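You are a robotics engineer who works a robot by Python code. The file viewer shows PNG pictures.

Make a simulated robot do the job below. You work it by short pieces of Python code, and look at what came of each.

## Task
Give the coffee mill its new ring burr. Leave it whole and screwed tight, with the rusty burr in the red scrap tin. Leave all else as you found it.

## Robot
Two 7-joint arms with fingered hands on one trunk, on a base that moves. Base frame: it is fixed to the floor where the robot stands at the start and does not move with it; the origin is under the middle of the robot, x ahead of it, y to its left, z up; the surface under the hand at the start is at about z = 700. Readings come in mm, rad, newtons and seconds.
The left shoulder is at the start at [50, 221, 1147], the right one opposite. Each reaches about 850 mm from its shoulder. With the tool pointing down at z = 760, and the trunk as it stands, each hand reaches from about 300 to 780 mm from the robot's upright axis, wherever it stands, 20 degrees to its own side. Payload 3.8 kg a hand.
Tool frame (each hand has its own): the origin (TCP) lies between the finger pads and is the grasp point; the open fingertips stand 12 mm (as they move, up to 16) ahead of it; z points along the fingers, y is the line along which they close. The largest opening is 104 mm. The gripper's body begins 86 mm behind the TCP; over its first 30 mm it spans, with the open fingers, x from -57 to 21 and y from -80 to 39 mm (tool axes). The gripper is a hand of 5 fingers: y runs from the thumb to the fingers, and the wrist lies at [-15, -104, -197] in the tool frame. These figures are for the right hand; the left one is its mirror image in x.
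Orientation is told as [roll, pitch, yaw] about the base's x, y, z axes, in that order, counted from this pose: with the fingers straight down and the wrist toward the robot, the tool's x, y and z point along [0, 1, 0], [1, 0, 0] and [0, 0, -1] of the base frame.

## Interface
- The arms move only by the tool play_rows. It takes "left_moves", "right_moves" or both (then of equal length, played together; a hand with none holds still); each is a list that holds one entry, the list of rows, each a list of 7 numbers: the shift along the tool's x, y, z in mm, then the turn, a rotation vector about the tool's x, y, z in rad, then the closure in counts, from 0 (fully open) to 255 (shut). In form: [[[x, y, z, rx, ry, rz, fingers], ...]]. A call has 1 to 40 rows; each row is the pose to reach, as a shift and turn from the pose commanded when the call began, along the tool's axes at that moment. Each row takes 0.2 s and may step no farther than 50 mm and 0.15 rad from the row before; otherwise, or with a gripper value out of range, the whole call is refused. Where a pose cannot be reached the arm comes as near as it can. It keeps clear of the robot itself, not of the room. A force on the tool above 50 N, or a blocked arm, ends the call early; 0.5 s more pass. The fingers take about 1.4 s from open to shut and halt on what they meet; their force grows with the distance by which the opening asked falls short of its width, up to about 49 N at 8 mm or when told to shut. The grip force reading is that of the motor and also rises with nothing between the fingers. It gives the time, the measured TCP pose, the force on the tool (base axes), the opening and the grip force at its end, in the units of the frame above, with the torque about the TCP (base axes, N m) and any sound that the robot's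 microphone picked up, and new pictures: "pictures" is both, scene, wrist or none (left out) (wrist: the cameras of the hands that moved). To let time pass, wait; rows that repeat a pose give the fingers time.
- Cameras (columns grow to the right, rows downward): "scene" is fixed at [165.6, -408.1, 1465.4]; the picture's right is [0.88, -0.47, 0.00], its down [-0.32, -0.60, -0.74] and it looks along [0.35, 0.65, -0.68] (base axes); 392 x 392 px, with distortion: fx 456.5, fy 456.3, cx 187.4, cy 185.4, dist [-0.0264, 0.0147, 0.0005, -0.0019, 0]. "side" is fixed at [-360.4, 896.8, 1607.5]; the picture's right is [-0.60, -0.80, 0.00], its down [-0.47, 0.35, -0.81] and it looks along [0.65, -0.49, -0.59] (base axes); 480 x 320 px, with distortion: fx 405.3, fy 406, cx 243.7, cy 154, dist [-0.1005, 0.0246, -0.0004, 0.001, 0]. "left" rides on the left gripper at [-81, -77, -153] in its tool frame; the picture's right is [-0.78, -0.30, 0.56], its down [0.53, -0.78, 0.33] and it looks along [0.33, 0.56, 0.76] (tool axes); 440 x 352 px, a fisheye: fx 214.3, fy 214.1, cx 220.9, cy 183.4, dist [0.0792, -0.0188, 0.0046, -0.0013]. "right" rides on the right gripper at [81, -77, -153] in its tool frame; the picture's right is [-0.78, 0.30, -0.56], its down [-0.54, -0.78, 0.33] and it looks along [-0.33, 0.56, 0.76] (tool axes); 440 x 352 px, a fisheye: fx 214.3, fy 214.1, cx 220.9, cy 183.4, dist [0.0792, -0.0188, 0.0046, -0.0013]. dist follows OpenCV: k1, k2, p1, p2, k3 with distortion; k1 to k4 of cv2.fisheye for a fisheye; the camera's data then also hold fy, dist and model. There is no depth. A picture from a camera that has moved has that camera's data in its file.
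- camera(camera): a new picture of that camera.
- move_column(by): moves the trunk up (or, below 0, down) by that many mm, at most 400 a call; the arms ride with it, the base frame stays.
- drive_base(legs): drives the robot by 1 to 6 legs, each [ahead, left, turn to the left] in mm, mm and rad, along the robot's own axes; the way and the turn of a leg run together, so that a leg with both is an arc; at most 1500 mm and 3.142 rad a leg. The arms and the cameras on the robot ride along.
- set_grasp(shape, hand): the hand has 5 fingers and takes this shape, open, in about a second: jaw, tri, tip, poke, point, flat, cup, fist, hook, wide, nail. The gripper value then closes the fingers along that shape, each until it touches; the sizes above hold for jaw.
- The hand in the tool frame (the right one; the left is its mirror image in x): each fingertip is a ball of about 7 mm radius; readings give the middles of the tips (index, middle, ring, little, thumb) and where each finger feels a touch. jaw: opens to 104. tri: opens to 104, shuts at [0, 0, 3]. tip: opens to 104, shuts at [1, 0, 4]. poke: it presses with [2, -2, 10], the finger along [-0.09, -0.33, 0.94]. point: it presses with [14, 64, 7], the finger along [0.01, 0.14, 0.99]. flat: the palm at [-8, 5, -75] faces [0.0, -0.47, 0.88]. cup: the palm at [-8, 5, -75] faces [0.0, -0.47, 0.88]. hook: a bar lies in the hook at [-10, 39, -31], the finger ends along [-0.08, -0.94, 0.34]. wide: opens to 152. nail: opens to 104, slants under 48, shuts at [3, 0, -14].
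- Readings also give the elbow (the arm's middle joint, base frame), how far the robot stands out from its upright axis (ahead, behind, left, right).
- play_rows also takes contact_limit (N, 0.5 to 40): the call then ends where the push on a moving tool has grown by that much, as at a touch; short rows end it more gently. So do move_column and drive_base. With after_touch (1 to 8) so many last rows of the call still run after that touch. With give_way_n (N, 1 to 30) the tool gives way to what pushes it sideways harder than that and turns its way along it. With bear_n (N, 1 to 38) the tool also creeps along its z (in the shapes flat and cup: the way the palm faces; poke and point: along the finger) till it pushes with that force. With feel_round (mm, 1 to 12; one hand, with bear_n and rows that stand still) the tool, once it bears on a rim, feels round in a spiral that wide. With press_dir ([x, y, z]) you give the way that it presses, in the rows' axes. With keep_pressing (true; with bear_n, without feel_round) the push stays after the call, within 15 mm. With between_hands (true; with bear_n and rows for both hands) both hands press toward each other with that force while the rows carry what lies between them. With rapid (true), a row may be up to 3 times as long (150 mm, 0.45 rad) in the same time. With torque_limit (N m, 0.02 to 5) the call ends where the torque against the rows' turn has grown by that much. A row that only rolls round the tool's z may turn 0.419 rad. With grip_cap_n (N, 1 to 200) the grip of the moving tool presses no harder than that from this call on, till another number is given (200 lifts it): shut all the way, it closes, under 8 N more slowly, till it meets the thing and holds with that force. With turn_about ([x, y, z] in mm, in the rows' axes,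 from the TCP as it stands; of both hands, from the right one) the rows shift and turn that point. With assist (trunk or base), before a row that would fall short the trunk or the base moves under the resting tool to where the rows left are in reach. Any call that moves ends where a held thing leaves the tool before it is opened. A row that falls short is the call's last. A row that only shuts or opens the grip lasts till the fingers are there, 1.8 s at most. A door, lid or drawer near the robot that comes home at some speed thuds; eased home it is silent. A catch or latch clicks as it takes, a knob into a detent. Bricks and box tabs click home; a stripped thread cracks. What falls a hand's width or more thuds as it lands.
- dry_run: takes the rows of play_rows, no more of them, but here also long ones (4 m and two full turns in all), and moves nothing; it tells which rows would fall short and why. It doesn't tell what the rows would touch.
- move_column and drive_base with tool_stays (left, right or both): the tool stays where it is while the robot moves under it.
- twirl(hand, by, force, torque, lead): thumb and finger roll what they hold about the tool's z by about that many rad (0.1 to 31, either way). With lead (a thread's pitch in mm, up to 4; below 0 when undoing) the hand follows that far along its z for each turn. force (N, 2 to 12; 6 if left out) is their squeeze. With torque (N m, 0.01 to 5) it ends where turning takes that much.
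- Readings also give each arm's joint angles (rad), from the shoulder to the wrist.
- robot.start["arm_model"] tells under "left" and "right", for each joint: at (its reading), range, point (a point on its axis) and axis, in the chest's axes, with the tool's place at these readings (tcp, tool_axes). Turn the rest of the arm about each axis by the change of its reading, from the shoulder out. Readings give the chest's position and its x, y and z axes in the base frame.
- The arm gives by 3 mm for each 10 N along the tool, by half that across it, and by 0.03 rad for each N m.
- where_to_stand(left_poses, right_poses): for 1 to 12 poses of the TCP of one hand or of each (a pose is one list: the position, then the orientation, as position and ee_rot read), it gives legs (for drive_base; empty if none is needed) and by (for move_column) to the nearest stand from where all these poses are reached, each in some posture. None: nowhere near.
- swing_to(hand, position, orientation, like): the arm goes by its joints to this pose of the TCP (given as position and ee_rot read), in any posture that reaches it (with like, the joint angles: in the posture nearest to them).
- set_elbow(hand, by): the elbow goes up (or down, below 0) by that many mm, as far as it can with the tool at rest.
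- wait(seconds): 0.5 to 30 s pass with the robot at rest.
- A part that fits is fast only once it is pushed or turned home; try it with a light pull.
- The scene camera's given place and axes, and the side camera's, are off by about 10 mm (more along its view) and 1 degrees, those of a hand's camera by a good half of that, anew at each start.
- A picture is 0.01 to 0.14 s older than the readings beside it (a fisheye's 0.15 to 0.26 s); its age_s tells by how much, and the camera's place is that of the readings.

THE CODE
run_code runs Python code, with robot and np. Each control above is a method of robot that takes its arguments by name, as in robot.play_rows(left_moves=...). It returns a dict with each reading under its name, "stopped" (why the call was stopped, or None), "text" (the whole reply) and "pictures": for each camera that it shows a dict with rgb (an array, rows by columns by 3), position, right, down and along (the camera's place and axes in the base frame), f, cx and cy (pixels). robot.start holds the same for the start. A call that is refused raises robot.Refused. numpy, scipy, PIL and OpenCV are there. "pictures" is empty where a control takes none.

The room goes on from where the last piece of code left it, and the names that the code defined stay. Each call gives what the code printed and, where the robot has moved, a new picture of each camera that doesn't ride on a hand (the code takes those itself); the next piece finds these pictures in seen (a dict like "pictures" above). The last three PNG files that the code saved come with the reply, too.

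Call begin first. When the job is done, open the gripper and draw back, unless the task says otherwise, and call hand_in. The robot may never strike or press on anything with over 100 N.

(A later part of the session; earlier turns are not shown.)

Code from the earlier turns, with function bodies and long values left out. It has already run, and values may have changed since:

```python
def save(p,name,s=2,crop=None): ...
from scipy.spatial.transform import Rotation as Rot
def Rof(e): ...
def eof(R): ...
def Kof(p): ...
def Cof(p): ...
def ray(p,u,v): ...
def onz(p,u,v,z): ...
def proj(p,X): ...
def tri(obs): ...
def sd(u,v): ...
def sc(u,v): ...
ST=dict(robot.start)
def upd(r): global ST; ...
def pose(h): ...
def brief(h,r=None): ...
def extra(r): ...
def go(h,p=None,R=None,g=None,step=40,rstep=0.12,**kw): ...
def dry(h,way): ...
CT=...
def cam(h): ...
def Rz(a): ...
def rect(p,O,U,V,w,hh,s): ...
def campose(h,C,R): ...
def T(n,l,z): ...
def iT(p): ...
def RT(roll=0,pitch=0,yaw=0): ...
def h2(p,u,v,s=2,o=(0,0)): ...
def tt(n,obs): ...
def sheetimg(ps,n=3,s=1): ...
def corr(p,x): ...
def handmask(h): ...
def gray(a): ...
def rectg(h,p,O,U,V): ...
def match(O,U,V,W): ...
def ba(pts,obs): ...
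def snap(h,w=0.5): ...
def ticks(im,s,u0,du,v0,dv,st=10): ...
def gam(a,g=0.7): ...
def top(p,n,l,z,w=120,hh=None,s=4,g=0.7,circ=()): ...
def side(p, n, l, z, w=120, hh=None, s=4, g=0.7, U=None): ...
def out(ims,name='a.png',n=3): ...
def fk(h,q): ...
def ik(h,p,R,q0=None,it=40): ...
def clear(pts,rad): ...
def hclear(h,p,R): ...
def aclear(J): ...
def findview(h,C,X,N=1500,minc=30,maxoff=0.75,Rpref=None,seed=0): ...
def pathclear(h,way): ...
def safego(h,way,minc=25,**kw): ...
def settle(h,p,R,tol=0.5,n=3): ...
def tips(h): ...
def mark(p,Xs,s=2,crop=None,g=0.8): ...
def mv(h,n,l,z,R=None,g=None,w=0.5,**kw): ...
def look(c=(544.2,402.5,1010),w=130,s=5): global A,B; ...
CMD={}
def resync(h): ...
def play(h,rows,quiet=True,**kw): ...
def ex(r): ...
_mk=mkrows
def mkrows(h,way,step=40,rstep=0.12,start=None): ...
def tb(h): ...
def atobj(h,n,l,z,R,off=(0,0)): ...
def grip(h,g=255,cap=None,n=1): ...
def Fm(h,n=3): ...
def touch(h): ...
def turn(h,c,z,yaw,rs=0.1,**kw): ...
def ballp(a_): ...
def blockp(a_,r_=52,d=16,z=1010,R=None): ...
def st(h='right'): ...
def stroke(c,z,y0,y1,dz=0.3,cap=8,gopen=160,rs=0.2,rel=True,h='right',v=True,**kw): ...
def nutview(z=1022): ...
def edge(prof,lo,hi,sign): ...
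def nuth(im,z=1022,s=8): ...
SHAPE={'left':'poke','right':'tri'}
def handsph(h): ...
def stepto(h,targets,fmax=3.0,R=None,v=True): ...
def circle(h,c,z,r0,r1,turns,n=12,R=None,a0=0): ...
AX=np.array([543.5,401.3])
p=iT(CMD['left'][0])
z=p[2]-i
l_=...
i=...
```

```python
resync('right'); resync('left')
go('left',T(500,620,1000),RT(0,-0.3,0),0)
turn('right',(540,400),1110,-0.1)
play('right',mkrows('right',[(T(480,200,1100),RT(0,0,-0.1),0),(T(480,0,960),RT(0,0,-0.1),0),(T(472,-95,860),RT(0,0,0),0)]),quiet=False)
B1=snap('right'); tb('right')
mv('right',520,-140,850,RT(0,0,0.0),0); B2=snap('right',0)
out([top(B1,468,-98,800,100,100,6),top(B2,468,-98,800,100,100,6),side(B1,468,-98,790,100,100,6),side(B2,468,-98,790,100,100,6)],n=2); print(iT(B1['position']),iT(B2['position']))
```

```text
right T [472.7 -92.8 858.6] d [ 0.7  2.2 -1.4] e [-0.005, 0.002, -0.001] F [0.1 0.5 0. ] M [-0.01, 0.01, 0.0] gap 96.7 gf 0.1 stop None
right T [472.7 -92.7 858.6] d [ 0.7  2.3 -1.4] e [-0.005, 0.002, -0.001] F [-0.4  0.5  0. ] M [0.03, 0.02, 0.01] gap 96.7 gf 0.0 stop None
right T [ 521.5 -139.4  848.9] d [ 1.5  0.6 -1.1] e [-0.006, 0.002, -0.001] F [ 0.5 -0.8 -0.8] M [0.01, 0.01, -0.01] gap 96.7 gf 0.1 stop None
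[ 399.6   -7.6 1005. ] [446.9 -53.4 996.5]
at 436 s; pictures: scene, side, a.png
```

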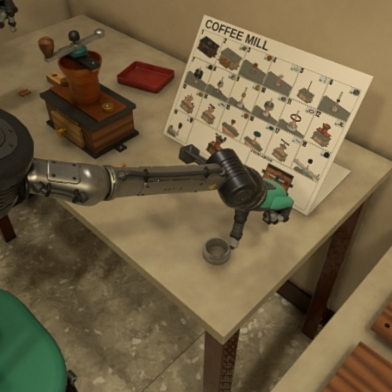

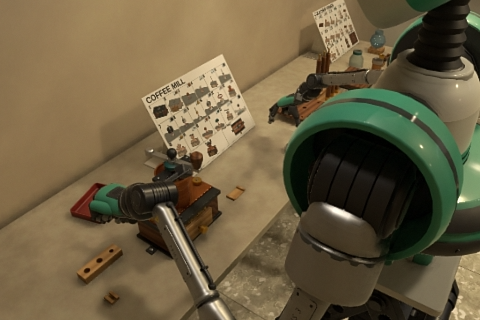

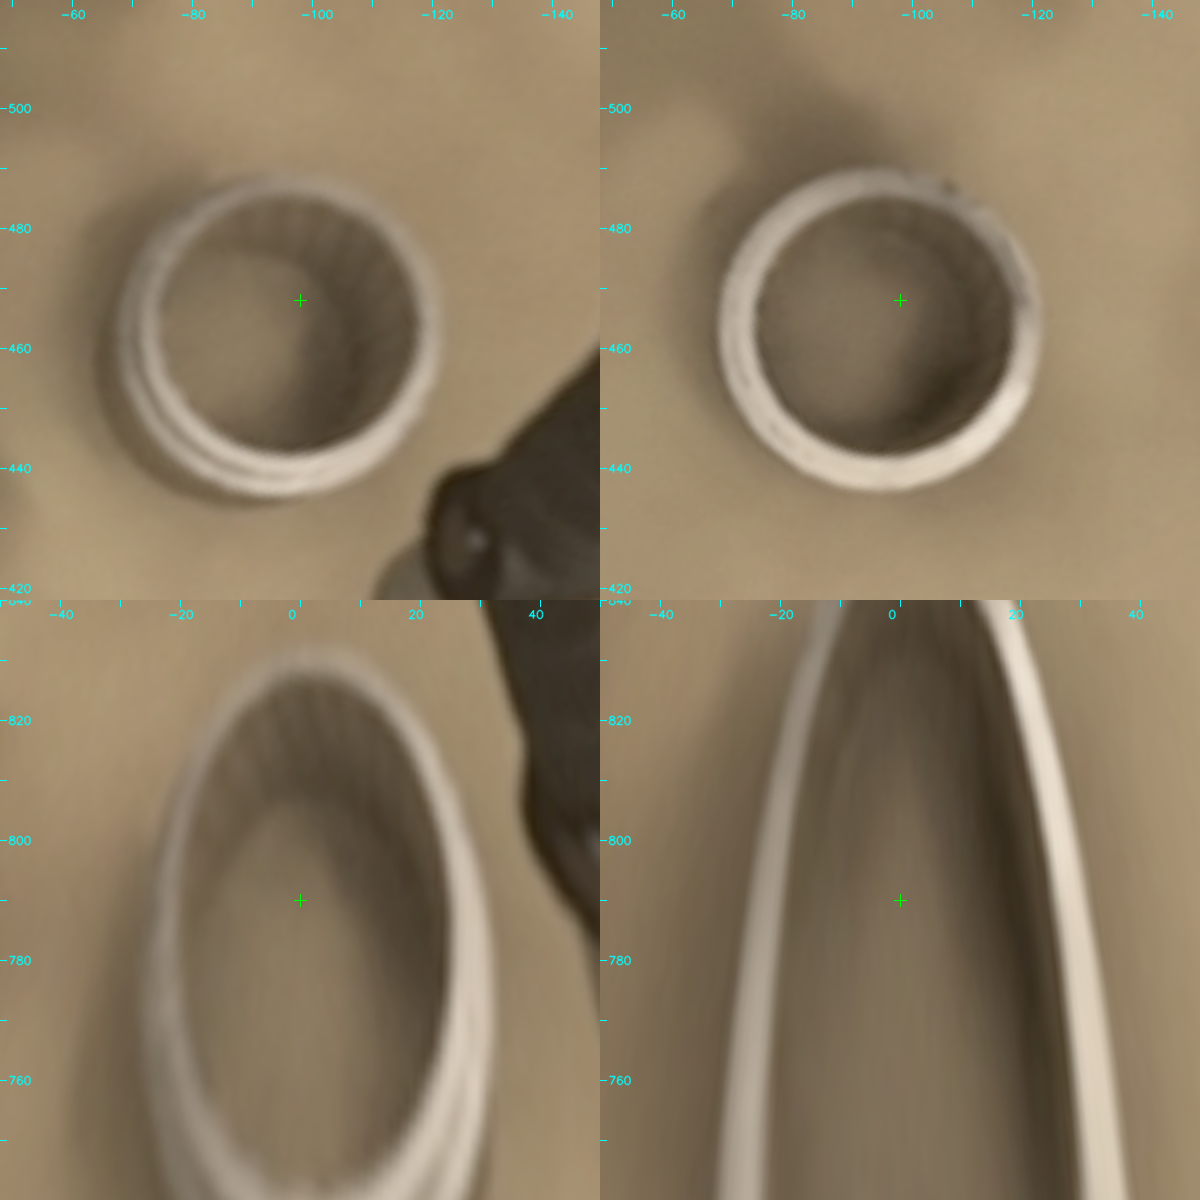

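```python
CMD['right']=(CMD['right'][0]+T(1,1.3,-1.2),CMD['right'][1])
NR=np.array([463.5,-95.3])
mv('right',*NR,850,RT(),70); mv('right',*NR,794,RT(),70,contact_limit=3)
play('right',[[0,0,0,0,0,0,255]],grip_cap_n=10); st()
upd(robot.wait(seconds=1)); st(); ims=[mark(snap('right',0),[],4,(150,150,290,290))]
mv('right',*NR,804,None,255); st(); ims.append(mark(snap('right',0),[],4,(150,150,290,290)))
for i in range(4): upd(robot.wait(seconds=2)); st()
ims.append(mark(snap('right',0),[],4,(150,150,290,290))); out(ims)
```

```text
right T [461.8 -96.  851.6] d [-1.7 -0.7  1.6] e [-0.006, 0.0, -0.0] F [-0.5  0.5  0.5] M [0.0, -0.01, 0.01] gap 73.8 gf 0.1 stop None
right T [463.9 -95.5 796.1] d [ 0.4 -0.2  2.1] e [-0.004, 0.0, 0.0] F [0.6 0.6 0.3] M [0.01, 0.03, 0.01] gap 74.8 gf 0.1 stop None
443.7 T [463.7 -95.4 796.1] d [ 0.2 -0.1  2.1] yaw 0.0 F [-0.9 -0.5  0.8] Mz -0.01 gap 48.4 gf 9.5 
      touch  [[7.9, 23.7, 3.8], [-8.2, 24.7, 4.2], -, -, [-1.2, -28.3, 2.5]] tips [[8.4, 30.0, 4.0], [-8.6, 30.1, 4.4], [0.6, -32.4, 2.8]] 
444.7 T [463.8 -95.5 796. ] d [ 0.3 -0.2  2. ] yaw -0.0 F [-0.2  0.1 -0.3] Mz 0.01 gap 46.5 gf 10.0 
      touch  [[7.4, 24.3, 4.0], [-8.0, 25.3, 3.7], -, -, [0.5, -26.9, 3.3]] tips [[8.6, 28.4, 3.7], [-8.6, 30.1, 4.4], [-0.4, -32.0, 3.7]] 
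right T [464.3 -95.7 805.5] d [ 0.8 -0.4  1.5] e [-0.004, 0.0, 0.0] F [-0.4  0.1 -1.8] M [-0.02, 0.03, -0.03] gap 46.4 gf 9.7 stop None
   > right_touch: [[6.8, 23.5, 4.3], [-7.9, 24.8, 3.6], -, -, [-0.4, -26.7, 2.6]]
446.1 T [464.3 -95.7 805.5] d [ 0.8 -0.4  1.5] yaw 0.0 F [-0.4  0.1 -1.8] Mz -0.03 gap 46.4 gf 9.7 
      touch  [[7.3, 24.9, 4.9], [-7.5, 25.3, 4.1], -, -, [0.3, -27.2, 2.8]] tips [[8.6, 28.4, 3.7], [-8.6, 30.1, 4.4], [-0.4, -32.0, 3.7]] 
448.1 T [464.3 -95.6 805.4] d [ 0.8 -0.3  1.4] yaw 0.0 F [-0.4 -0.3 -0.9] Mz -0.01 gap 46.4 gf 9.7 
      touch  [[6.7, 24.5, 4.5], [-8.1, 25.5, 4.1], -, -, [0.0, -27.0, 3.2]] tips [[8.6, 28.4, 3.7], [-8.6, 30.1, 4.4], [-0.4, -32.0, 3.7]] 
450.1 T [464.3 -95.6 805.4] d [ 0.8 -0.3  1.4] yaw 0.0 F [ 0.1  0.8 -1.2] Mz 0.01 gap 46.4 gf 9.8 
      touch  [[7.2, 24.2, 4.7], [-8.6, 25.0, 4.0], -, -, [-0.6, -26.9, 2.9]] tips [[8.6, 28.4, 3.7], [-8.6, 30.1, 4.4], [-0.4, -32.0, 3.7]] 
452.1 T [464.3 -95.6 805.4] d [ 0.8 -0.3  1.4] yaw 0.0 F [ 0.3 -0.4 -1. ] Mz 0.01 gap 45.3 gf 10.1 
      touch  [[7.6, 23.9, 3.6], [-7.9, 24.5, 4.7], -, -, [-0.8, -26.2, 3.2]] tips [[8.6, 28.4, 3.7], [-8.6, 30.1, 4.4], [-0.4, -32.0, 3.7]] 
454.1 T [464.2 -95.7 805.4] d [ 0.7 -0.4  1.4] yaw 0.0 F [ 0.2 -0.6 -1.2] Mz 0.0 gap 45.3 gf 9.3 
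      touch  [[8.3, 23.5, 4.1], [-8.4, 25.6, 4.2], -, -, [-0.1, -27.6, 3.1]] tips [[8.6, 28.4, 3.7], [-8.6, 30.1, 4.4], [1.6, -32.5, 4.1]]
at 454 s; pictures: scene, side, a.png
```

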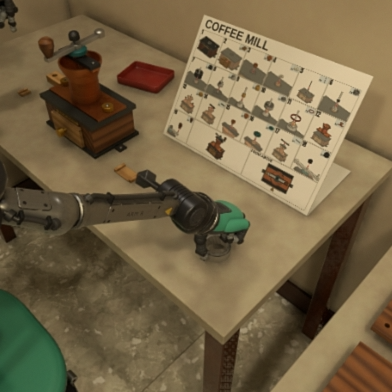

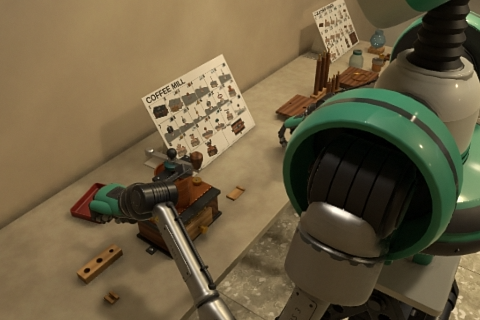

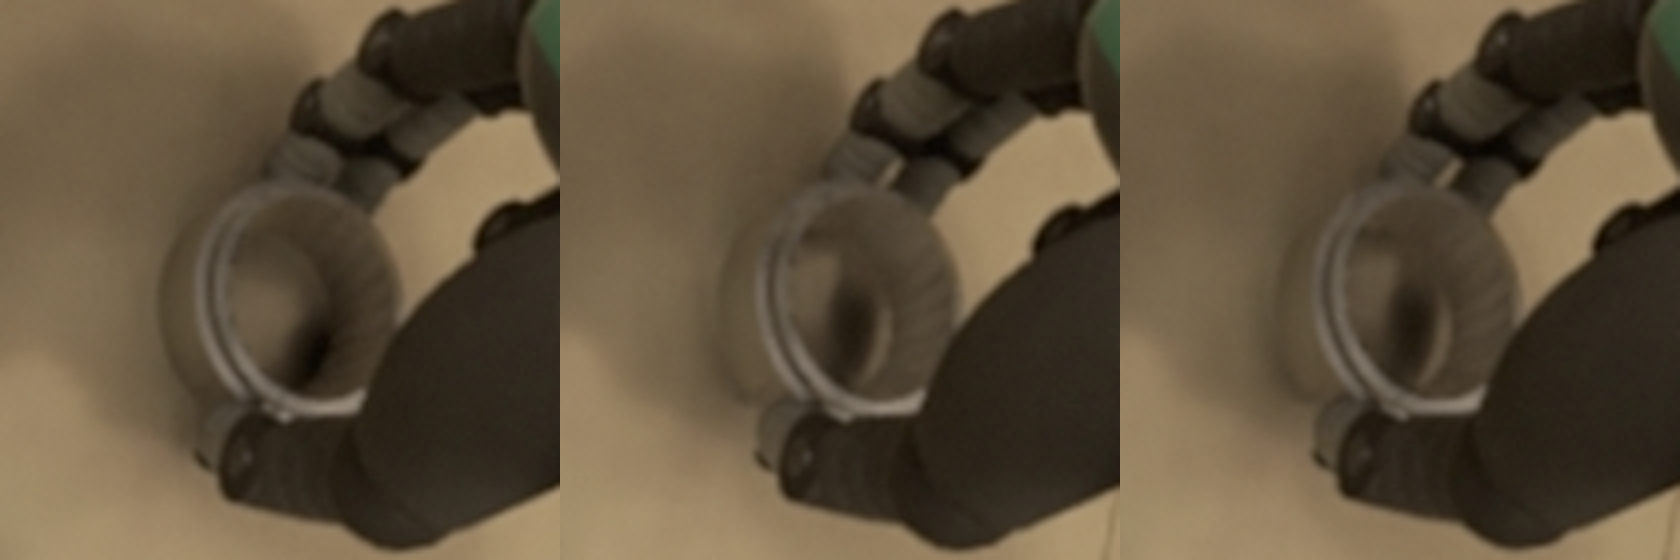

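```python
mv('right',*NR,793,None,255,contact_limit=3); play('right',[[0,0,0,0,0,0,70]]); resync('right')
mv('right',*NR,900,RT(),70)
KP=lambda a_: AX+77.5*np.array([np.sin(a_),-np.cos(a_)])
print(KP(-1.48))
play('right',mkrows('right',[(T(470,100,1110),RT(0,0,0.3),110),(T(466.5,395,1110),RT(0,0,0.8),110)]),quiet=False)
VA=(T(545,590,1010),RT(0.1,-0.85,-0.05)); go('left',*VA,0)
A=snap('left');B=snap('right',0)
out([top(B,466.5,395,1055,80,80,6),side(A,466.5,395,1040,80,80,6),side(A,*AX,1020,80,80,6)])
```

```text
right T [463.9 -96.7 796.3] d [-0.1 -0.1  0. ] e [-0.004, 0.0, 0.0] F [ 0.4 -0.5 -1.4] M [-0.01, 0.0, 0.0] gap 45.3 gf 9.8 stop stopped in row 1 (right hand): the force on the tool changed by as much as was asked; the commanded pose now lies on the row's line, as far along as the tool got
   > right_touch: [[8.2, 23.9, 4.3], [-7.1, 24.2, 4.5], -, -, [0.2, -27.2, 2.8]]
   > stopped in row 1 (right hand): the force on the tool changed by as much as was asked; the commanded pose now lies on the row's line, as far along as the tool got
right T [463.  -94.4 900.6] d [-0.5  0.9  0.6] e [0.004, -0.004, -0.003] F [-0.1 -0.5 -0.1] M [0.0, 0.0, -0.04] gap 76.3 gf 0.0 stop None
[466.3 394.3]
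right T [ 466.9  392.1 1111.5] d [ 0.4 -2.9  1.5] e [-0.0, -0.003, 0.796] F [-0.1  1.2  0.3] M [0.02, 0.01, 0.0] gap 58.8 gf 0.0 stop None
at 465 s; pictures: scene, side, a.png
```

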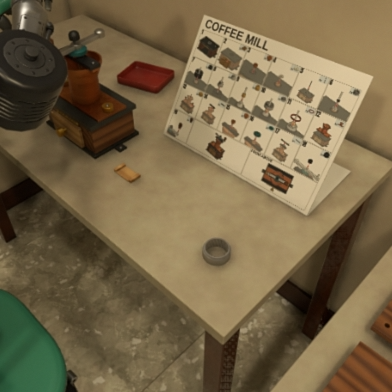

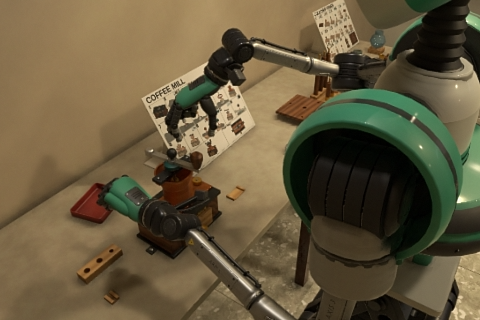

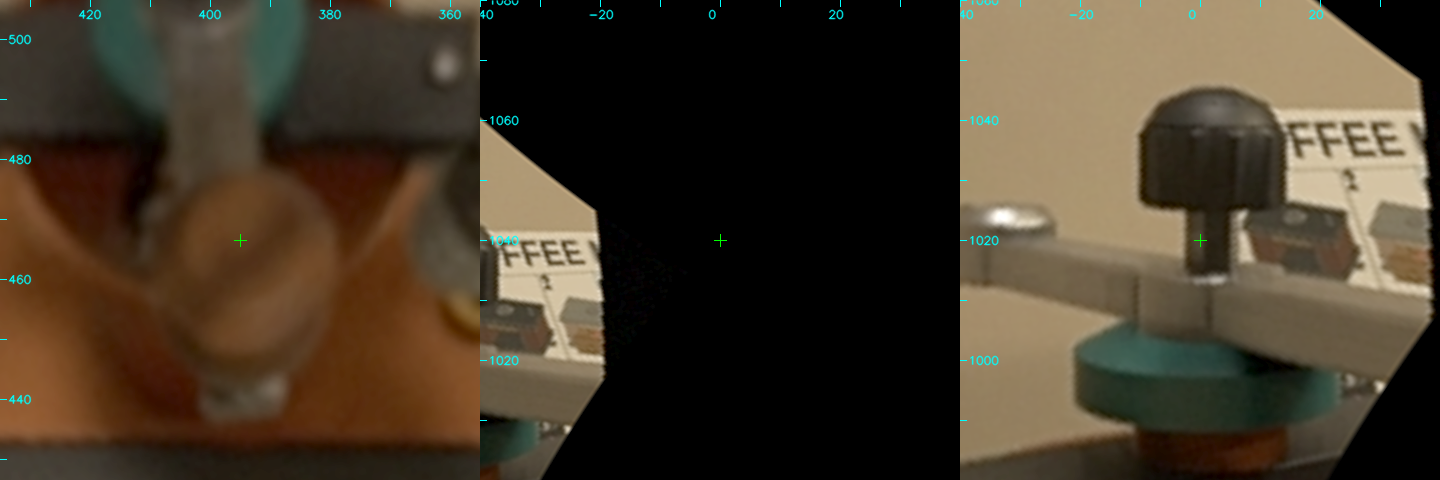

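```python
CMD['right']=(CMD['right'][0]+T(0.3,-2,1),CMD['right'][1])
KP=lambda a_: AX+78.5*np.array([np.sin(a_),-np.cos(a_)])
mv('right',*KP(-1.48),1080,RT(0,0,0.8),130); mv('right',*KP(-1.48),1050,RT(0,0,0.8),130,contact_limit=3)
play('right',[[0,0,0,0,0,0,255]],grip_cap_n=3); st()
for aa in (np.linspace(-1.4,-1.0,5),np.linspace(-0.9,-0.5,5),np.linspace(-0.4,0,5)):
    play('right',mkrows('right',[(T(*KP(a_),1050),RT(0,0,0.8),255) for a_ in aa]),contact_limit=5); st()
    if ST.get('stopped') or ST['right_finger_gap']<18: break
A=snap('left');B=snap('right',0)
out([top(B,*AX,1015,200,200,3),side(A,*AX,1020,100,100,6)],n=2)
```

```text
right T [ 465.6  395.1 1079.6] d [ 0.3  0.9 -0.4] e [0.0, -0.005, 0.796] F [-0.5  0.7  0.3] M [0.0, 0.0, 0.02] gap 50.8 gf 0.1 stop None
right T [ 465.2  395.5 1050.9] d [-0.1  1.3  0.9] e [-0.001, -0.003, 0.801] F [-0.1 -0.9  0.1] M [0.01, 0.01, 0.0] gap 50.8 gf 0.1 stop None
470.0 T [ 465.3  395.5 1050.7] d [0.  1.3 0.7] yaw 0.8 F [-0.4  0.6 -0.2] Mz 0.0 gap 26.1 gf 3.1 
      touch  [[6.0, 13.0, 3.5], [-5.8, 14.3, 4.4], -, -, [-0.2, -16.4, 3.4]] tips [[9.0, 18.9, 3.5], [-9.8, 20.2, 4.2], [-0.5, -21.9, 3.0]] 
471.9 T [ 476.   360.6 1050.6] d [-1.5  1.7  0.6] yaw 0.8 F [ 0.5  1.  -0.9] Mz 0.01 gap 25.9 gf 2.5 
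      touch  [-, [-8.7, 16.2, 2.7], -, -, [-1.7, -13.6, 3.8]] tips [[8.7, 15.8, 3.4], [-8.0, 20.4, 5.0], [0.1, -21.2, 3.1]] 
473.9 T [ 504.3  334.6 1051.3] d [-1.6  2.2  1.3] yaw 0.8 F [0.3 2.8 0.1] Mz 0.0 gap 23.3 gf 2.6 
      touch  [-, [-8.7, 16.0, 4.9], -, -, -] tips [[7.6, 14.1, 3.0], [-8.0, 20.4, 5.0], [0.2, -16.5, 1.8]] 
476.0 T [ 542.4  324.7 1052.5] d [-1.1  1.9  2.5] yaw 0.8 F [-0.3  0.3  1.3] Mz 0.01 gap 20.1 gf 3.2 
      touch  [[5.8, 9.4, 8.2], [-7.5, 13.3, 9.3], -, -, [-2.6, -12.4, 7.1]] tips [[8.2, 13.4, 4.7], [-8.8, 17.8, 4.6], [0.2, -16.5, 1.8]]
at 476 s; pictures: scene, side, a.png
```

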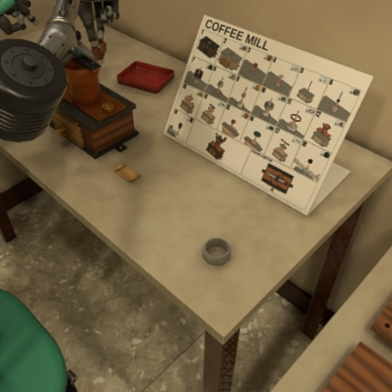

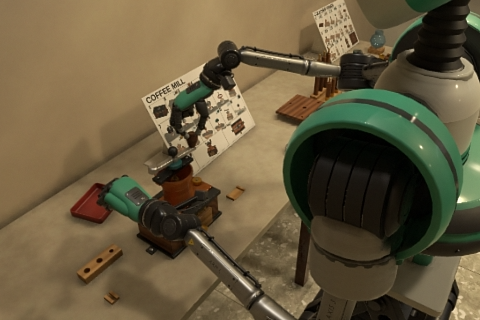

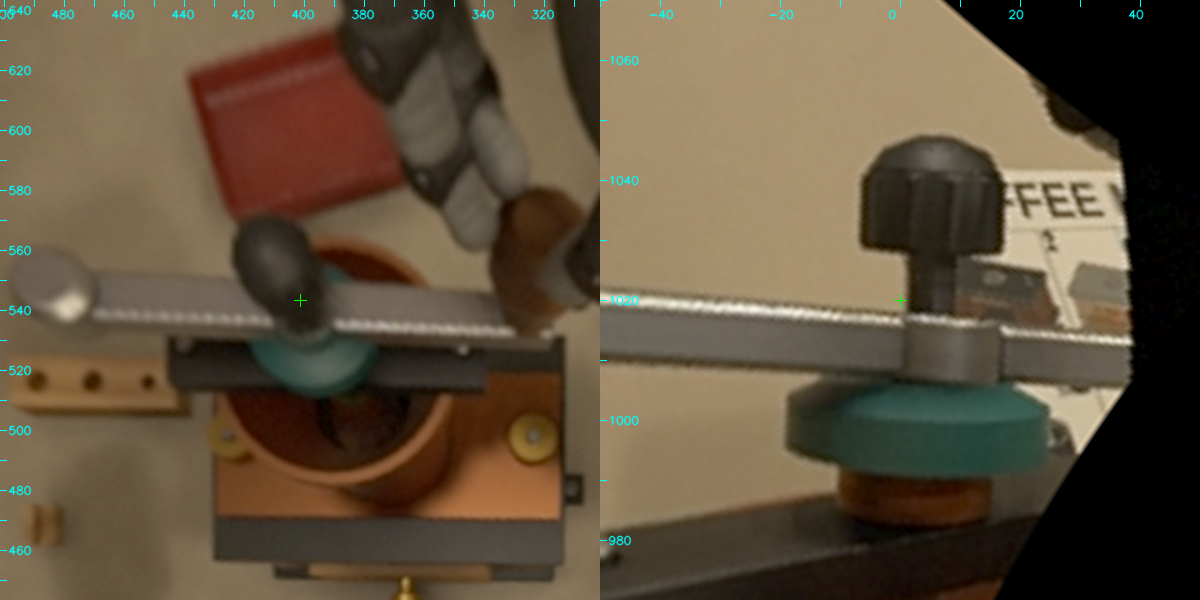

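```python
play('right',[[0,0,0,0,0,0,130]]); mv('right',*KP(0),1110,RT(0,0,0.8),130)
mv('right',560,300,1110,RT(0,0,0.2),130)
A=snap('left');B=snap('right',0)
out([top(B,*AX,1015,200,200,3),side(A,*AX,1020,100,100,6)],n=2)
```

```text
right T [ 543.3  323.4 1111.9] d [-0.2  0.6  1.9] e [-0.001, -0.004, 0.803] F [ 1.3  0.  -0.6] M [0.03, 0.02, 0.0] gap 51.4 gf 0.1 stop None
right T [ 559.6  300.3 1110.6] d [-0.4  0.3  0.6] e [0.002, -0.008, 0.202] F [ 0.2 -0.7 -0.4] M [-0.01, 0.0, 0.0] gap 51.4 gf 0.0 stop None
at 482 s; pictures: scene, side, a.png
```

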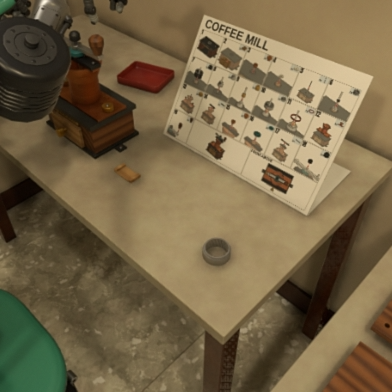

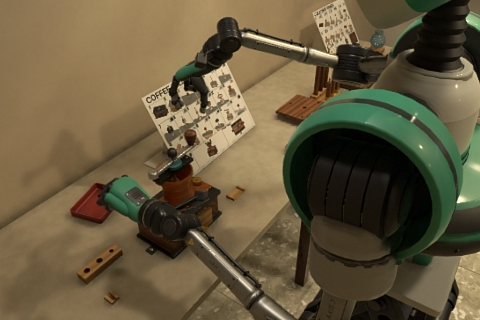

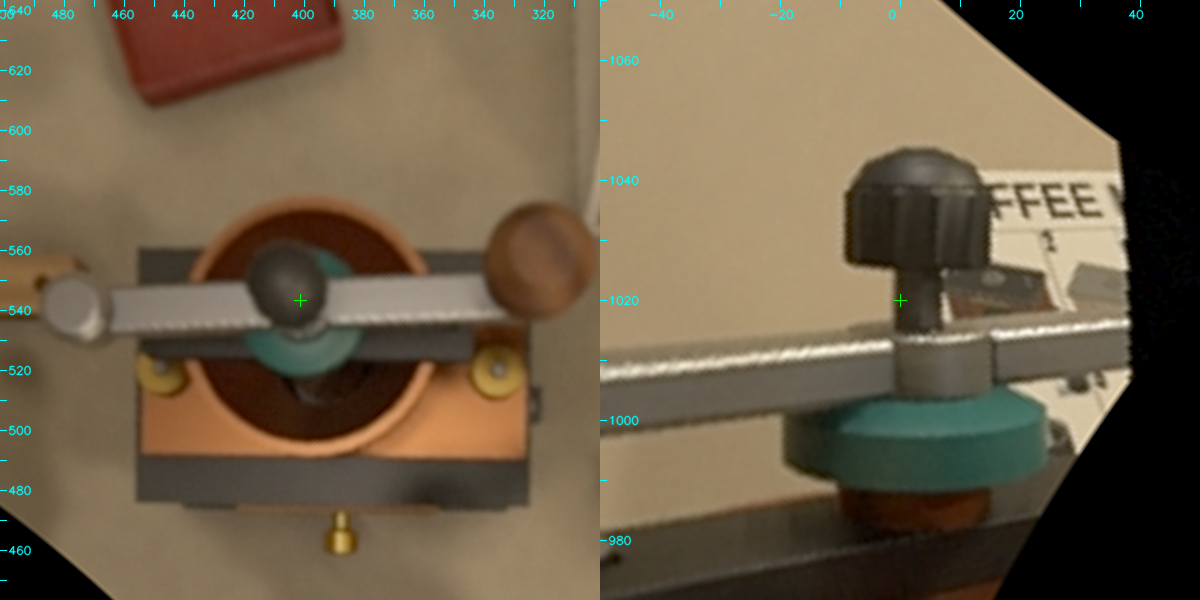

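```python
def Ry(a_): return Rot.from_euler('y',a_).as_matrix()
def RL(psi,lam): return RT(0,0,psi)@Ry(lam)      # left hand, index side down
print(ST['left_joint angles'])
for psi,lam in [(-1.57,1.1),(-1.2,1.1),(-0.9,1.1),(-2.0,1.1),(-1.57,0.8),(-1.57,1.35)]:
    R=RL(psi,lam); p=T(*AX,1030); q=ST['left_joint angles']
    p0,Ra=pose('left')
    for row in _mk('left',[(p,R,0)],25,0.1,start=(p0,Ra)):
        q,e,J=ik('left',p0+Ra@row[:3],Ra@Rot.from_rotvec(row[3:6]).as_matrix(),q)
    print(psi,lam,np.round(q,2).tolist(),round(e,3),'elbow',iT(J[3][0]),'wrist',iT(J[5][0]),'cam',iT(p+R@CT['left'][0]))
dry('left',[(T(470,420,1080),RL(-1.57,1.1),0),(T(*AX,1035),RL(-1.57,1.1),0),(T(*AX,1035),RL(-1.0,1.1),0),(T(*AX,1035),RL(-2.1,1.1),0)])
```

```text
[-0.117, 0.134, -0.138, 1.899, -0.567, -0.332, 0.6]
-1.57 1.1 [0.91, 0.71, -1.35, 1.85, 0.11, -0.48, -0.26] 0.0 elbow [ 205.   784.2 1179. ] wrist [ 374.4  505.6 1132.8] cam [ 370.3  478.2 1027.2]
-1.2 1.1 [0.51, 0.4, -0.96, 1.84, -0.22, -0.89, -0.35] 0.0 elbow [ 162.3  705.5 1087.5] wrist [ 348.1  437.4 1132.8] cam [ 354.3  410.3 1027.2]
-0.9 1.1 [0.38, 0.09, -0.83, 1.72, -0.58, -1.09, -0.32] 0.0 elbow [ 136.9  620.8 1057.5] wrist [ 346.2  378.  1132.8] cam [ 360.   354.  1027.2]
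-2.0 1.1 [1.23, 0.78, -1.67, 1.66, -0.62, 0.19, 0.56] 0.0 elbow [ 227.6  799.1 1242.8] wrist [ 433.3  566.6 1132.9] cam [ 418.1  543.3 1027.2]
-1.57 0.8 [1.16, 0.7, -1.49, 1.78, 0.76, -0.54, -0.48] 0.0 elbow [ 236.8  779.9 1227.5] wrist [ 412.3  505.6 1178.2] cam [ 377.3  478.2 1078.5]
-1.57 1.35 [0.63, 0.66, -1.16, 1.82, -0.44, -0.38, -0.14] 0.0 elbow [ 166.3  772.9 1129.1] wrist [ 354.2  505.6 1087.8] cam [376.4 478.2 984.5]
every row is in reach
left fingertips at the last pose, as now bent (base frame): [[398.0, 548.0, 1028.0], [362.0, 561.0, 1062.0], [362.0, 564.0, 1080.0], [363.0, 566.0, 1094.0], [360.0, 560.0, 1046.0]]
at 482 s; pictures: scene, side
```

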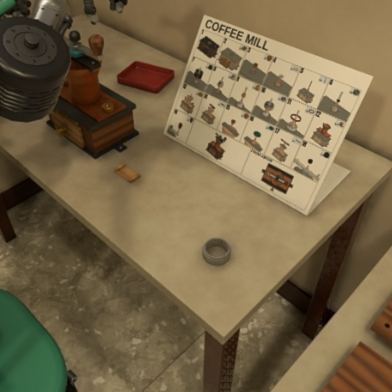

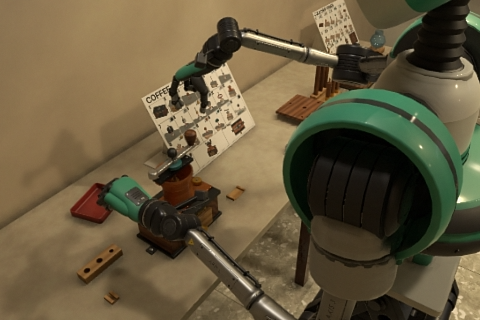

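```python
resync('left'); go('left',T(480,570,1080),RT(0.1,-0.85,-0.3),0)
upd(robot.set_grasp(shape='tip',hand='left')); SHAPE['left']='tip'
RH=RL(-1.6,1.15)
play('left',mkrows('left',[(T(460,450,1090),RH,140),(T(490,401,1060),RH,140)]),quiet=False)
mv('left',505,401,1050,RH,140)
A=snap('left',0);B=snap('right',0); print(iT(A['position']),iT(B['position']),ST['left_joint angles'])
out([top(B,*AX,1036,100,100,6),side(A,*AX,1030,100,100,6)],n=2); save(A,'l.png')
```

```text
left T [ 488.7  403.2 1061.3] d [-1.3  2.2  1.3] e [1.147, -0.002, -1.603] F [0.1 0.1 0.3] M [0.03, 0.0, 0.02] gap 45.4 gf 0.1 stop None
left T [ 504.6  401.4 1052.1] d [-0.4  0.4  2.1] e [1.146, -0.004, -1.604] F [ 0.  -0.6 -0.1] M [-0.01, -0.01, -0.01] gap 45.4 gf 0.1 stop None
[ 335.5  488.3 1036. ] [ 470.4  368.3 1259.1] [0.716, 0.766, -1.183, 2.021, 0.106, -0.527, -0.415]
at 488 s; pictures: scene, side, a.png, l.png
```

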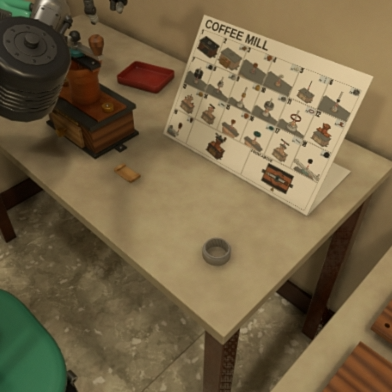

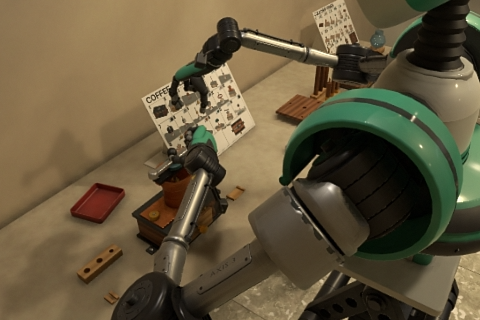

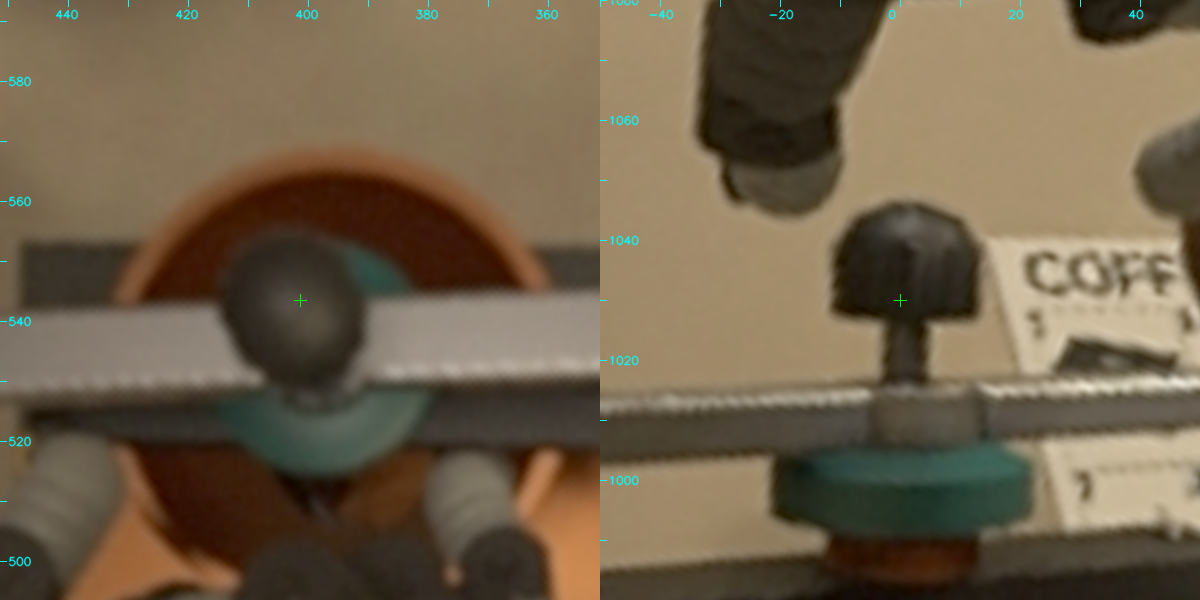

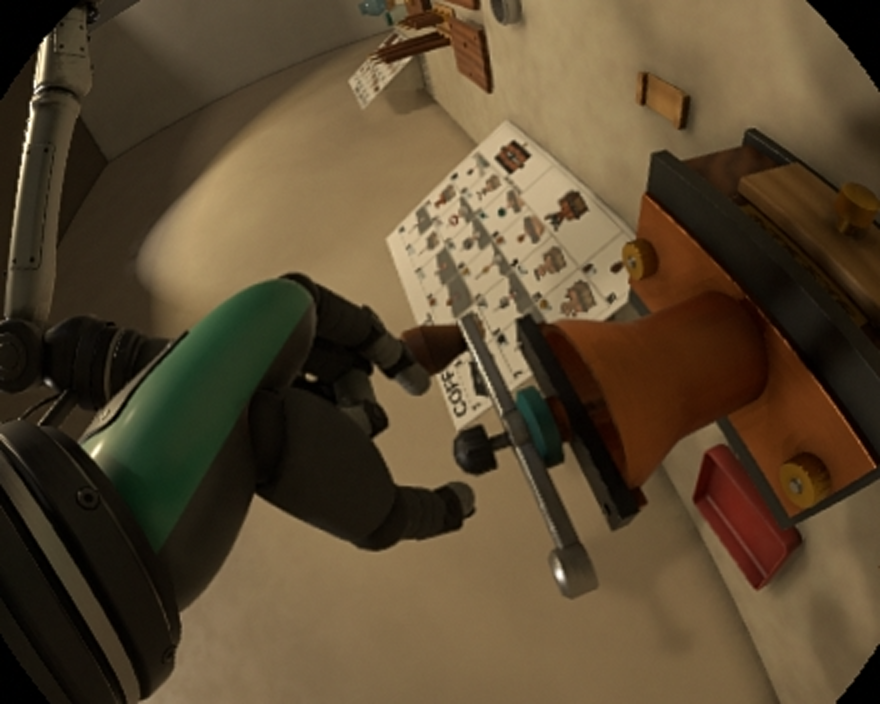

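```python
CMD['left']=(CMD['left'][0]+T(-0.7,1.0,1.6),CMD['left'][1])
def tipto(h,c,z,R,g=None,off=(0,0,3.5),**kw):
    return go(h,T(c[0],c[1],z)-R@np.array(off),R,g,**kw)
NP=np.array([541.7,401.5])
tipto('left',NP,1034.5,RH,140,contact_limit=3); st('left')
play('left',[[0,0,0,0,0,0,255]],grip_cap_n=6); st('left')
def both(c,z,w=80,s=5):
    A=snap('left',0);B=snap('right',0); return [top(B,*c,z,w,w,s),side(A,*c,z,w,w,s)]
ims=both(AX,1032)
for i in range(4): upd(robot.wait(seconds=1)); st('left')
ims+=both(AX,1032); out(ims,n=4)
```

```text
490.3 T [ 539.8  401.1 1034.6] d [ 1.3 -0.4 -1.3] yaw -1.6 F [-0.6 -0.5  0.2] Mz 0.01 gap 45.4 gf 0.1 
      touch None tips [[0.1, 30.2, 3.7], [9.1, -4.3, -47.1], [-0.1, -31.0, 2.9]] 
492.0 T [ 539.9  401.  1034.8] d [ 1.4 -0.6 -1.1] yaw -1.6 F [ 0.3 -0.4  0.6] Mz 0.0 gap 18.9 gf 6.3 
      touch  [[-1.0, 11.8, 3.7], -, -, -, [0.0, -13.0, 2.6]] tips [[-1.4, 15.6, 3.9], [9.2, -2.9, -52.1], [0.0, -17.6, 2.8]] 
493.0 T [ 539.7  401.1 1034.9] d [ 1.2 -0.5 -1. ] yaw -1.6 F [ 0.   0.  -0.9] Mz -0.01 gap 18.0 gf 5.9 
      touch  [[-0.4, 11.2, 3.7], -, -, -, [0.0, -13.0, 2.9]] tips [[-1.4, 15.6, 3.9], [7.8, -1.8, -58.9], [0.0, -17.6, 2.8]] 
494.0 T [ 539.7  401.1 1034.9] d [ 1.2 -0.5 -1. ] yaw -1.6 F [ 1.1 -0.2  1. ] Mz -0.01 gap 18.0 gf 6.3 
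      touch  [[0.5, 10.9, 3.4], -, -, -, [0.8, -13.0, 3.2]] tips [[-1.4, 15.6, 3.9], [7.8, -1.8, -58.9], [0.0, -17.6, 2.8]] 
495.0 T [ 539.7  401.1 1034.9] d [ 1.2 -0.5 -1. ] yaw -1.6 F [ 0.8 -0.2  0.1] Mz 0.03 gap 18.0 gf 5.8 
      touch  [[0.2, 11.4, 4.0], -, -, -, [0.0, -13.3, 3.6]] tips [[-1.4, 15.6, 3.9], [7.8, -1.8, -58.9], [0.0, -17.6, 2.8]] 
496.0 T [ 539.7  401.1 1034.9] d [ 1.2 -0.5 -1. ] yaw -1.6 F [ 0.1 -0.4  1.3] Mz 0.01 gap 18.0 gf 5.8 
      touch  [[0.1, 10.6, 4.6], -, -, -, [-0.3, -12.4, 2.9]] tips [[-1.4, 15.6, 3.9], [7.8, -1.8, -58.9], [0.0, -17.6, 2.8]]
at 496 s; pictures: scene, side, a.png
```

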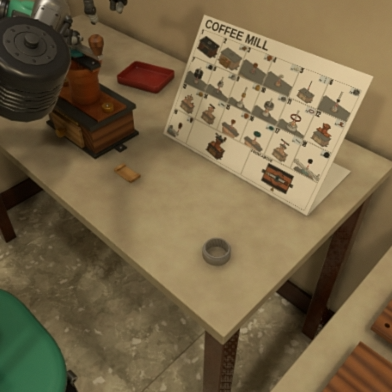

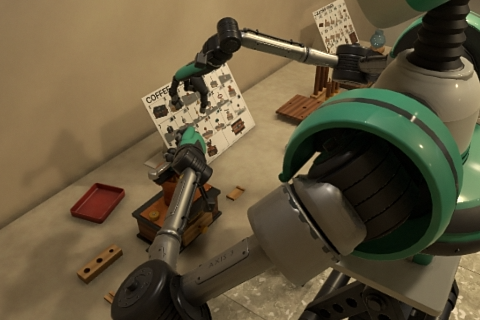

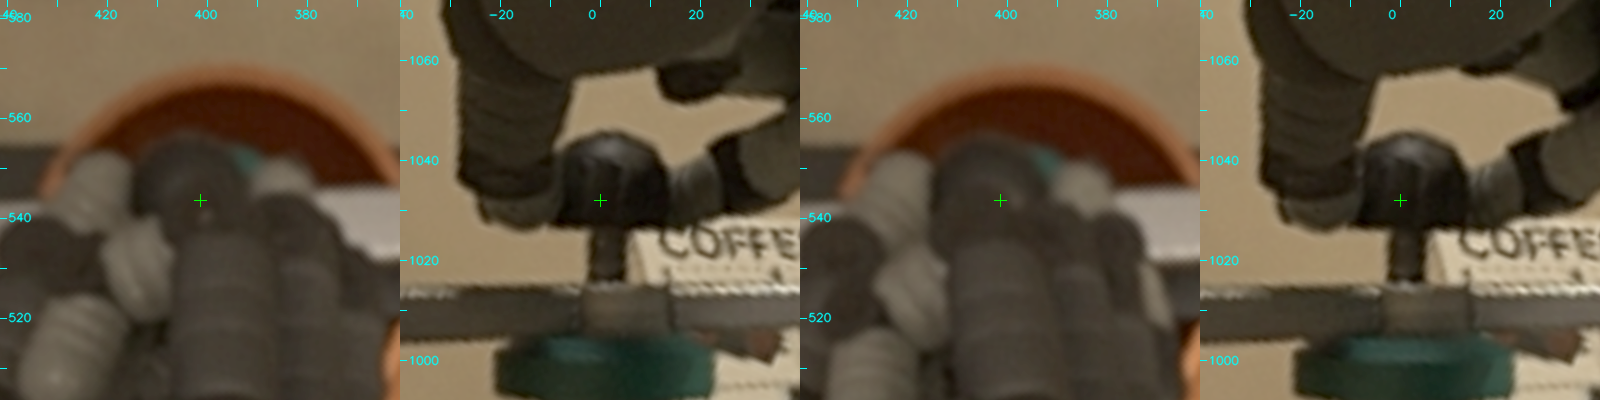

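```python
NP=np.array([542.5,401.5])
ims=[]
tipto('left',NP,1037.5,RH); upd(robot.wait(seconds=0.5)); st('left'); ims.append(side(snap('left',0),*AX,1025,60,60,5))
for psi in (-1.6,-1.42,-1.25):
    tipto('left',NP,1036,RL(psi,1.15),rstep=0.05)
    r=tipto('left',NP,1030,RL(psi,1.15),step=2); upd(robot.wait(seconds=0.5)); st('left'); ims.append(side(snap('left',0),*AX,1025,60,60,5))
    if ST['left_ft_force'][2]<0.5 or ST['left_finger_gap']<14: break
    tipto('left',NP,1036,RL(psi,1.15),step=2)
out(ims,n=4)
```

```text
497.0 T [ 539.6  401.3 1038.2] d [ 0.3 -0.3 -0.7] yaw -1.6 F [-0.4  0.2 -3. ] Mz 0.03 gap 18.0 gf 5.7 
      touch  [[-0.5, 10.5, 4.2], -, -, -, [-0.9, -13.5, 3.3]] tips [[-1.4, 15.6, 3.9], [7.8, -1.8, -58.9], [-1.1, -17.5, 2.8]] 
498.7 T [ 539.9  400.8 1032.9] d [ 0.6 -0.8  1.5] yaw -1.6 F [-0.5  0.3  6.7] Mz 0.01 gap 18.0 gf 6.5 
      touch  [[0.3, 10.9, 4.1], -, -, -, [1.0, -12.9, 3.6]] tips [[0.0, 16.8, 4.0], [7.8, -1.8, -58.9], [2.0, -17.4, 3.4]] 
503.0 T [ 538.2  398.7 1034. ] d [-1.2 -2.3  2.6] yaw -1.43 F [0.6 0.1 4.4] Mz 0.01 gap 17.6 gf 5.6 
      touch  [[0.2, 10.7, 4.2], -, -, -, [1.1, -12.9, 3.5]] tips [[0.0, 16.4, 4.4], [7.8, -1.8, -58.9], [1.2, -18.3, 3.1]] 
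506.3 T [ 540.1  397.1 1031.2] d [ 0.6 -3.4 -0.2] yaw -1.26 F [ 0.1  0.7 -2.6] Mz 0.0 gap 17.6 gf 6.0 
      touch  [[-1.0, 11.2, 4.4], -, -, -, [-0.6, -13.1, 2.4]] tips [[-0.6, 15.6, 4.3], [7.8, -1.8, -58.9], [-0.4, -18.2, 3.4]]
at 506 s; pictures: scene, side, a.png
```

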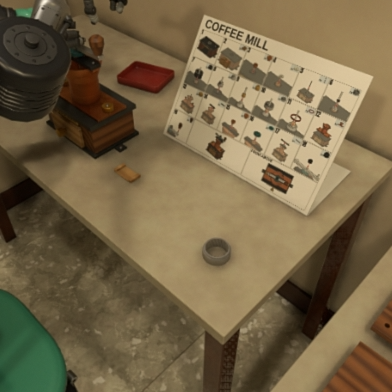

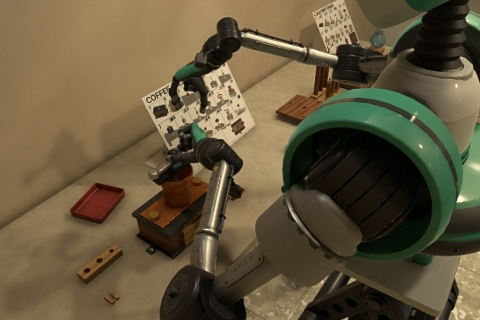

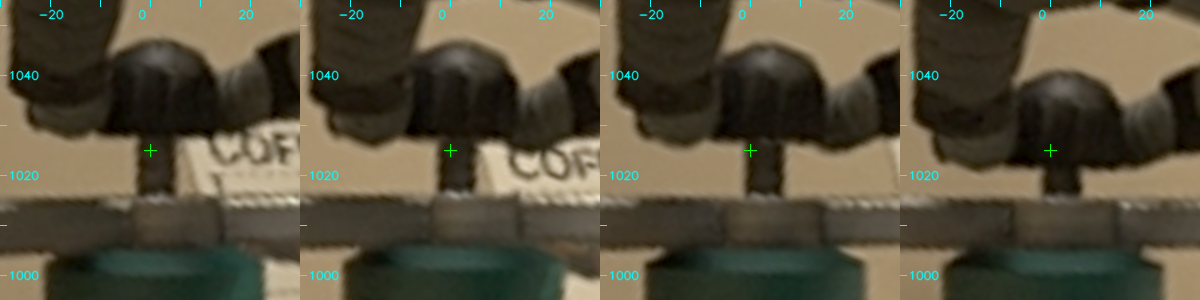

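```python
CMD['left']=(CMD['left'][0]+T(0,-2,0),CMD['left'][1])
tipto('left',(543,401),1030,RL(-1.3,1.15)); tipto('left',(543,401),1026,RL(-1.3,1.15),step=1); upd(robot.wait(seconds=0.5)); st('left')
play('left',[[0,0,0,0,0,0,140]]); upd(robot.wait(seconds=0.5)); st('left')
out(both(AX,1020,80,7),n=2)
```

```text
508.6 T [ 540.3  399.5 1026.8] d [ 0.4 -0.6 -0.6] yaw -1.31 F [-0.6 -0.3 -2.7] Mz 0.03 gap 17.0 gf 6.0 
      touch  [[-0.3, 11.0, 3.8], -, -, -, [-1.2, -13.0, 2.9]] tips [[-0.3, 16.3, 3.6], [7.8, -1.8, -58.9], [-1.1, -18.7, 3.2]] 
511.5 T [ 539.9  401.2 1027.5] d [0.  1.1 0.1] yaw -1.31 F [-0.1  0.3  0.1] Mz 0.01 gap 47.8 gf 0.0 
      touch None tips [[-0.4, 31.0, 4.4], [8.8, -3.5, -47.2], [0.0, -31.4, 2.9]]
at 512 s; pictures: scene, side, a.png
```

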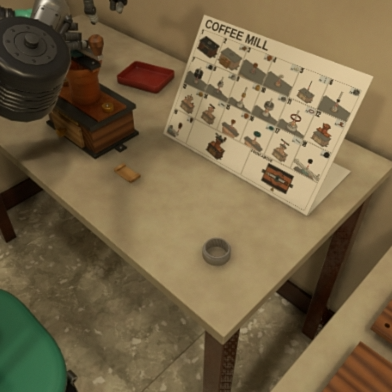

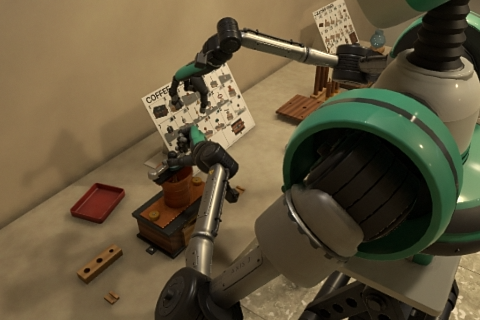

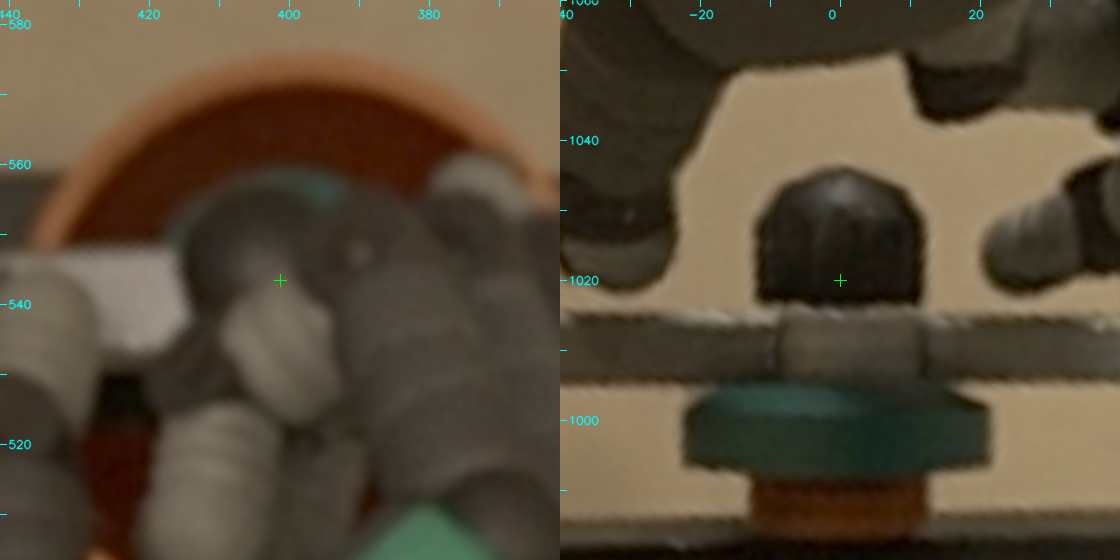

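```python
tipto('left',(520,410),1050,RL(-1.6,1.15),140)
KH=lambda hd: AX+78.5*np.array([np.cos(hd),np.sin(hd)])
resync('right')
play('right',mkrows('right',[(T(*KH(-1.54),1100),RT(0,0,0.1),150)])); B=snap('right')
out([top(B,*KH(-1.54),1052,80,80,6)],n=1); tb('right')
```

```text
right T [ 544.2  322.7 1100.2] d [-1.7 -0.2  0.2] e [0.001, 0.003, 0.095] F [0.7 0.2 0.6] M [-0.03, 0.03, 0.01] gap 43.2 gf 0.1 stop None
at 514 s; pictures: scene, side, a.png
```

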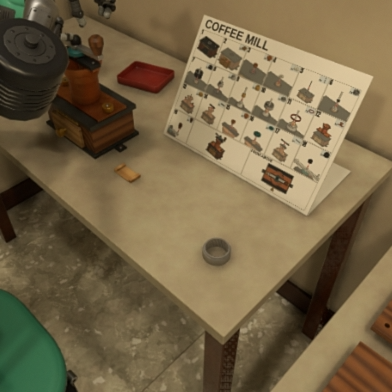

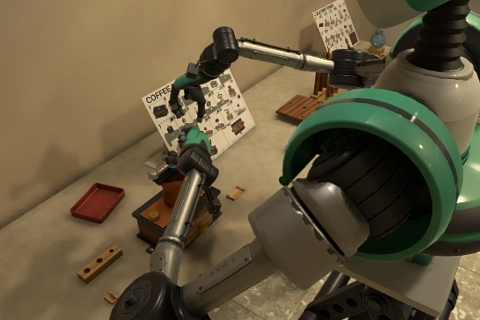

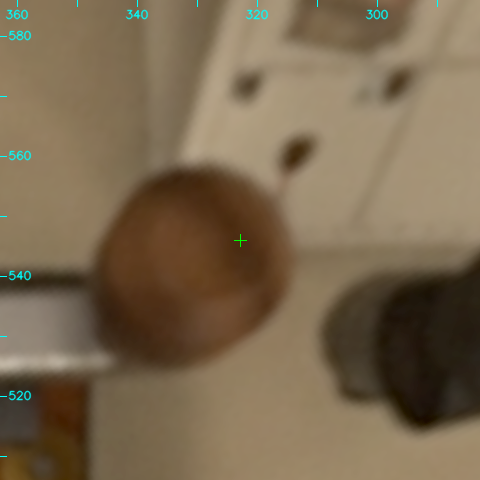

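```python
KH=lambda hd: AX+76.5*np.array([np.cos(hd),np.sin(hd)])
CMD['right']=(CMD['right'][0]+T(-1,0,0),CMD['right'][1])
mv('right',*KH(-1.55),1048,RT(0,0,0.0),150,contact_limit=3)
play('right',[[0,0,0,0,0,0,170]],grip_cap_n=3); st()
for aa in (np.linspace(-1.45,-1.05,5),np.linspace(-0.95,-0.55,5),np.linspace(-0.45,-0.05,5)):
    play('right',mkrows('right',[(T(*KH(a_),1048),RT(0,0,a_+1.55),None) for a_ in aa]),contact_limit=4); st()
    if ST.get('stopped'): break
A=snap('left');B=snap('right',0)
out([top(B,570,400,1015,200,200,3),side(A,*AX,1020,120,120,5)],n=2)
```

```text
right T [ 544.1  324.1 1047.2] d [-1.  -0.8 -0.8] e [0.0, 0.007, -0.001] F [ 0.8 -0.9  0.8] M [0.0, -0.02, -0.01] gap 43.2 gf 0.1 stop None
517.9 T [ 544.1  323.8 1047.2] d [-1.  -1.  -0.8] yaw -0.0 F [ 0.5  0.5 -0.2] Mz 0.0 gap 35.4 gf 0.0 
      touch None tips [[8.9, 24.4, 4.0], [-8.7, 23.8, 3.9], [0.3, -23.4, 3.0]] 
519.8 T [ 580.7  334.9 1047. ] d [-0.9 -0.  -1. ] yaw 0.5 F [-0.6 -0.   0.3] Mz 0.03 gap 34.6 gf 0.1 
      touch  [-, -, -, -, [0.5, -17.5, 3.4]] tips [[8.9, 23.2, 3.5], [-8.7, 23.8, 3.9], [0.2, -26.6, 2.6]] 
521.9 T [ 607.9  362.2 1046.9] d [-0.8  0.9 -1.1] yaw 1.0 F [ 0.8 -0.6 -0.2] Mz 0.03 gap 36.1 gf 0.0 
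      touch  [-, -, -, -, [1.1, -18.1, 2.8]] tips [[8.9, 23.2, 3.5], [-8.7, 23.8, 3.9], [0.3, -25.4, 2.9]] 
523.8 T [ 617.4  393.9 1046.6] d [0. 0. 0.] yaw 1.46 F [-0.9 -0.3  0.2] Mz -0.04 gap 36.1 gf 0.1 
      touch None tips [[8.9, 23.2, 3.5], [-8.7, 23.8, 3.9], [0.3, -25.4, 2.9]]
at 524 s; pictures: scene, side, a.png
```

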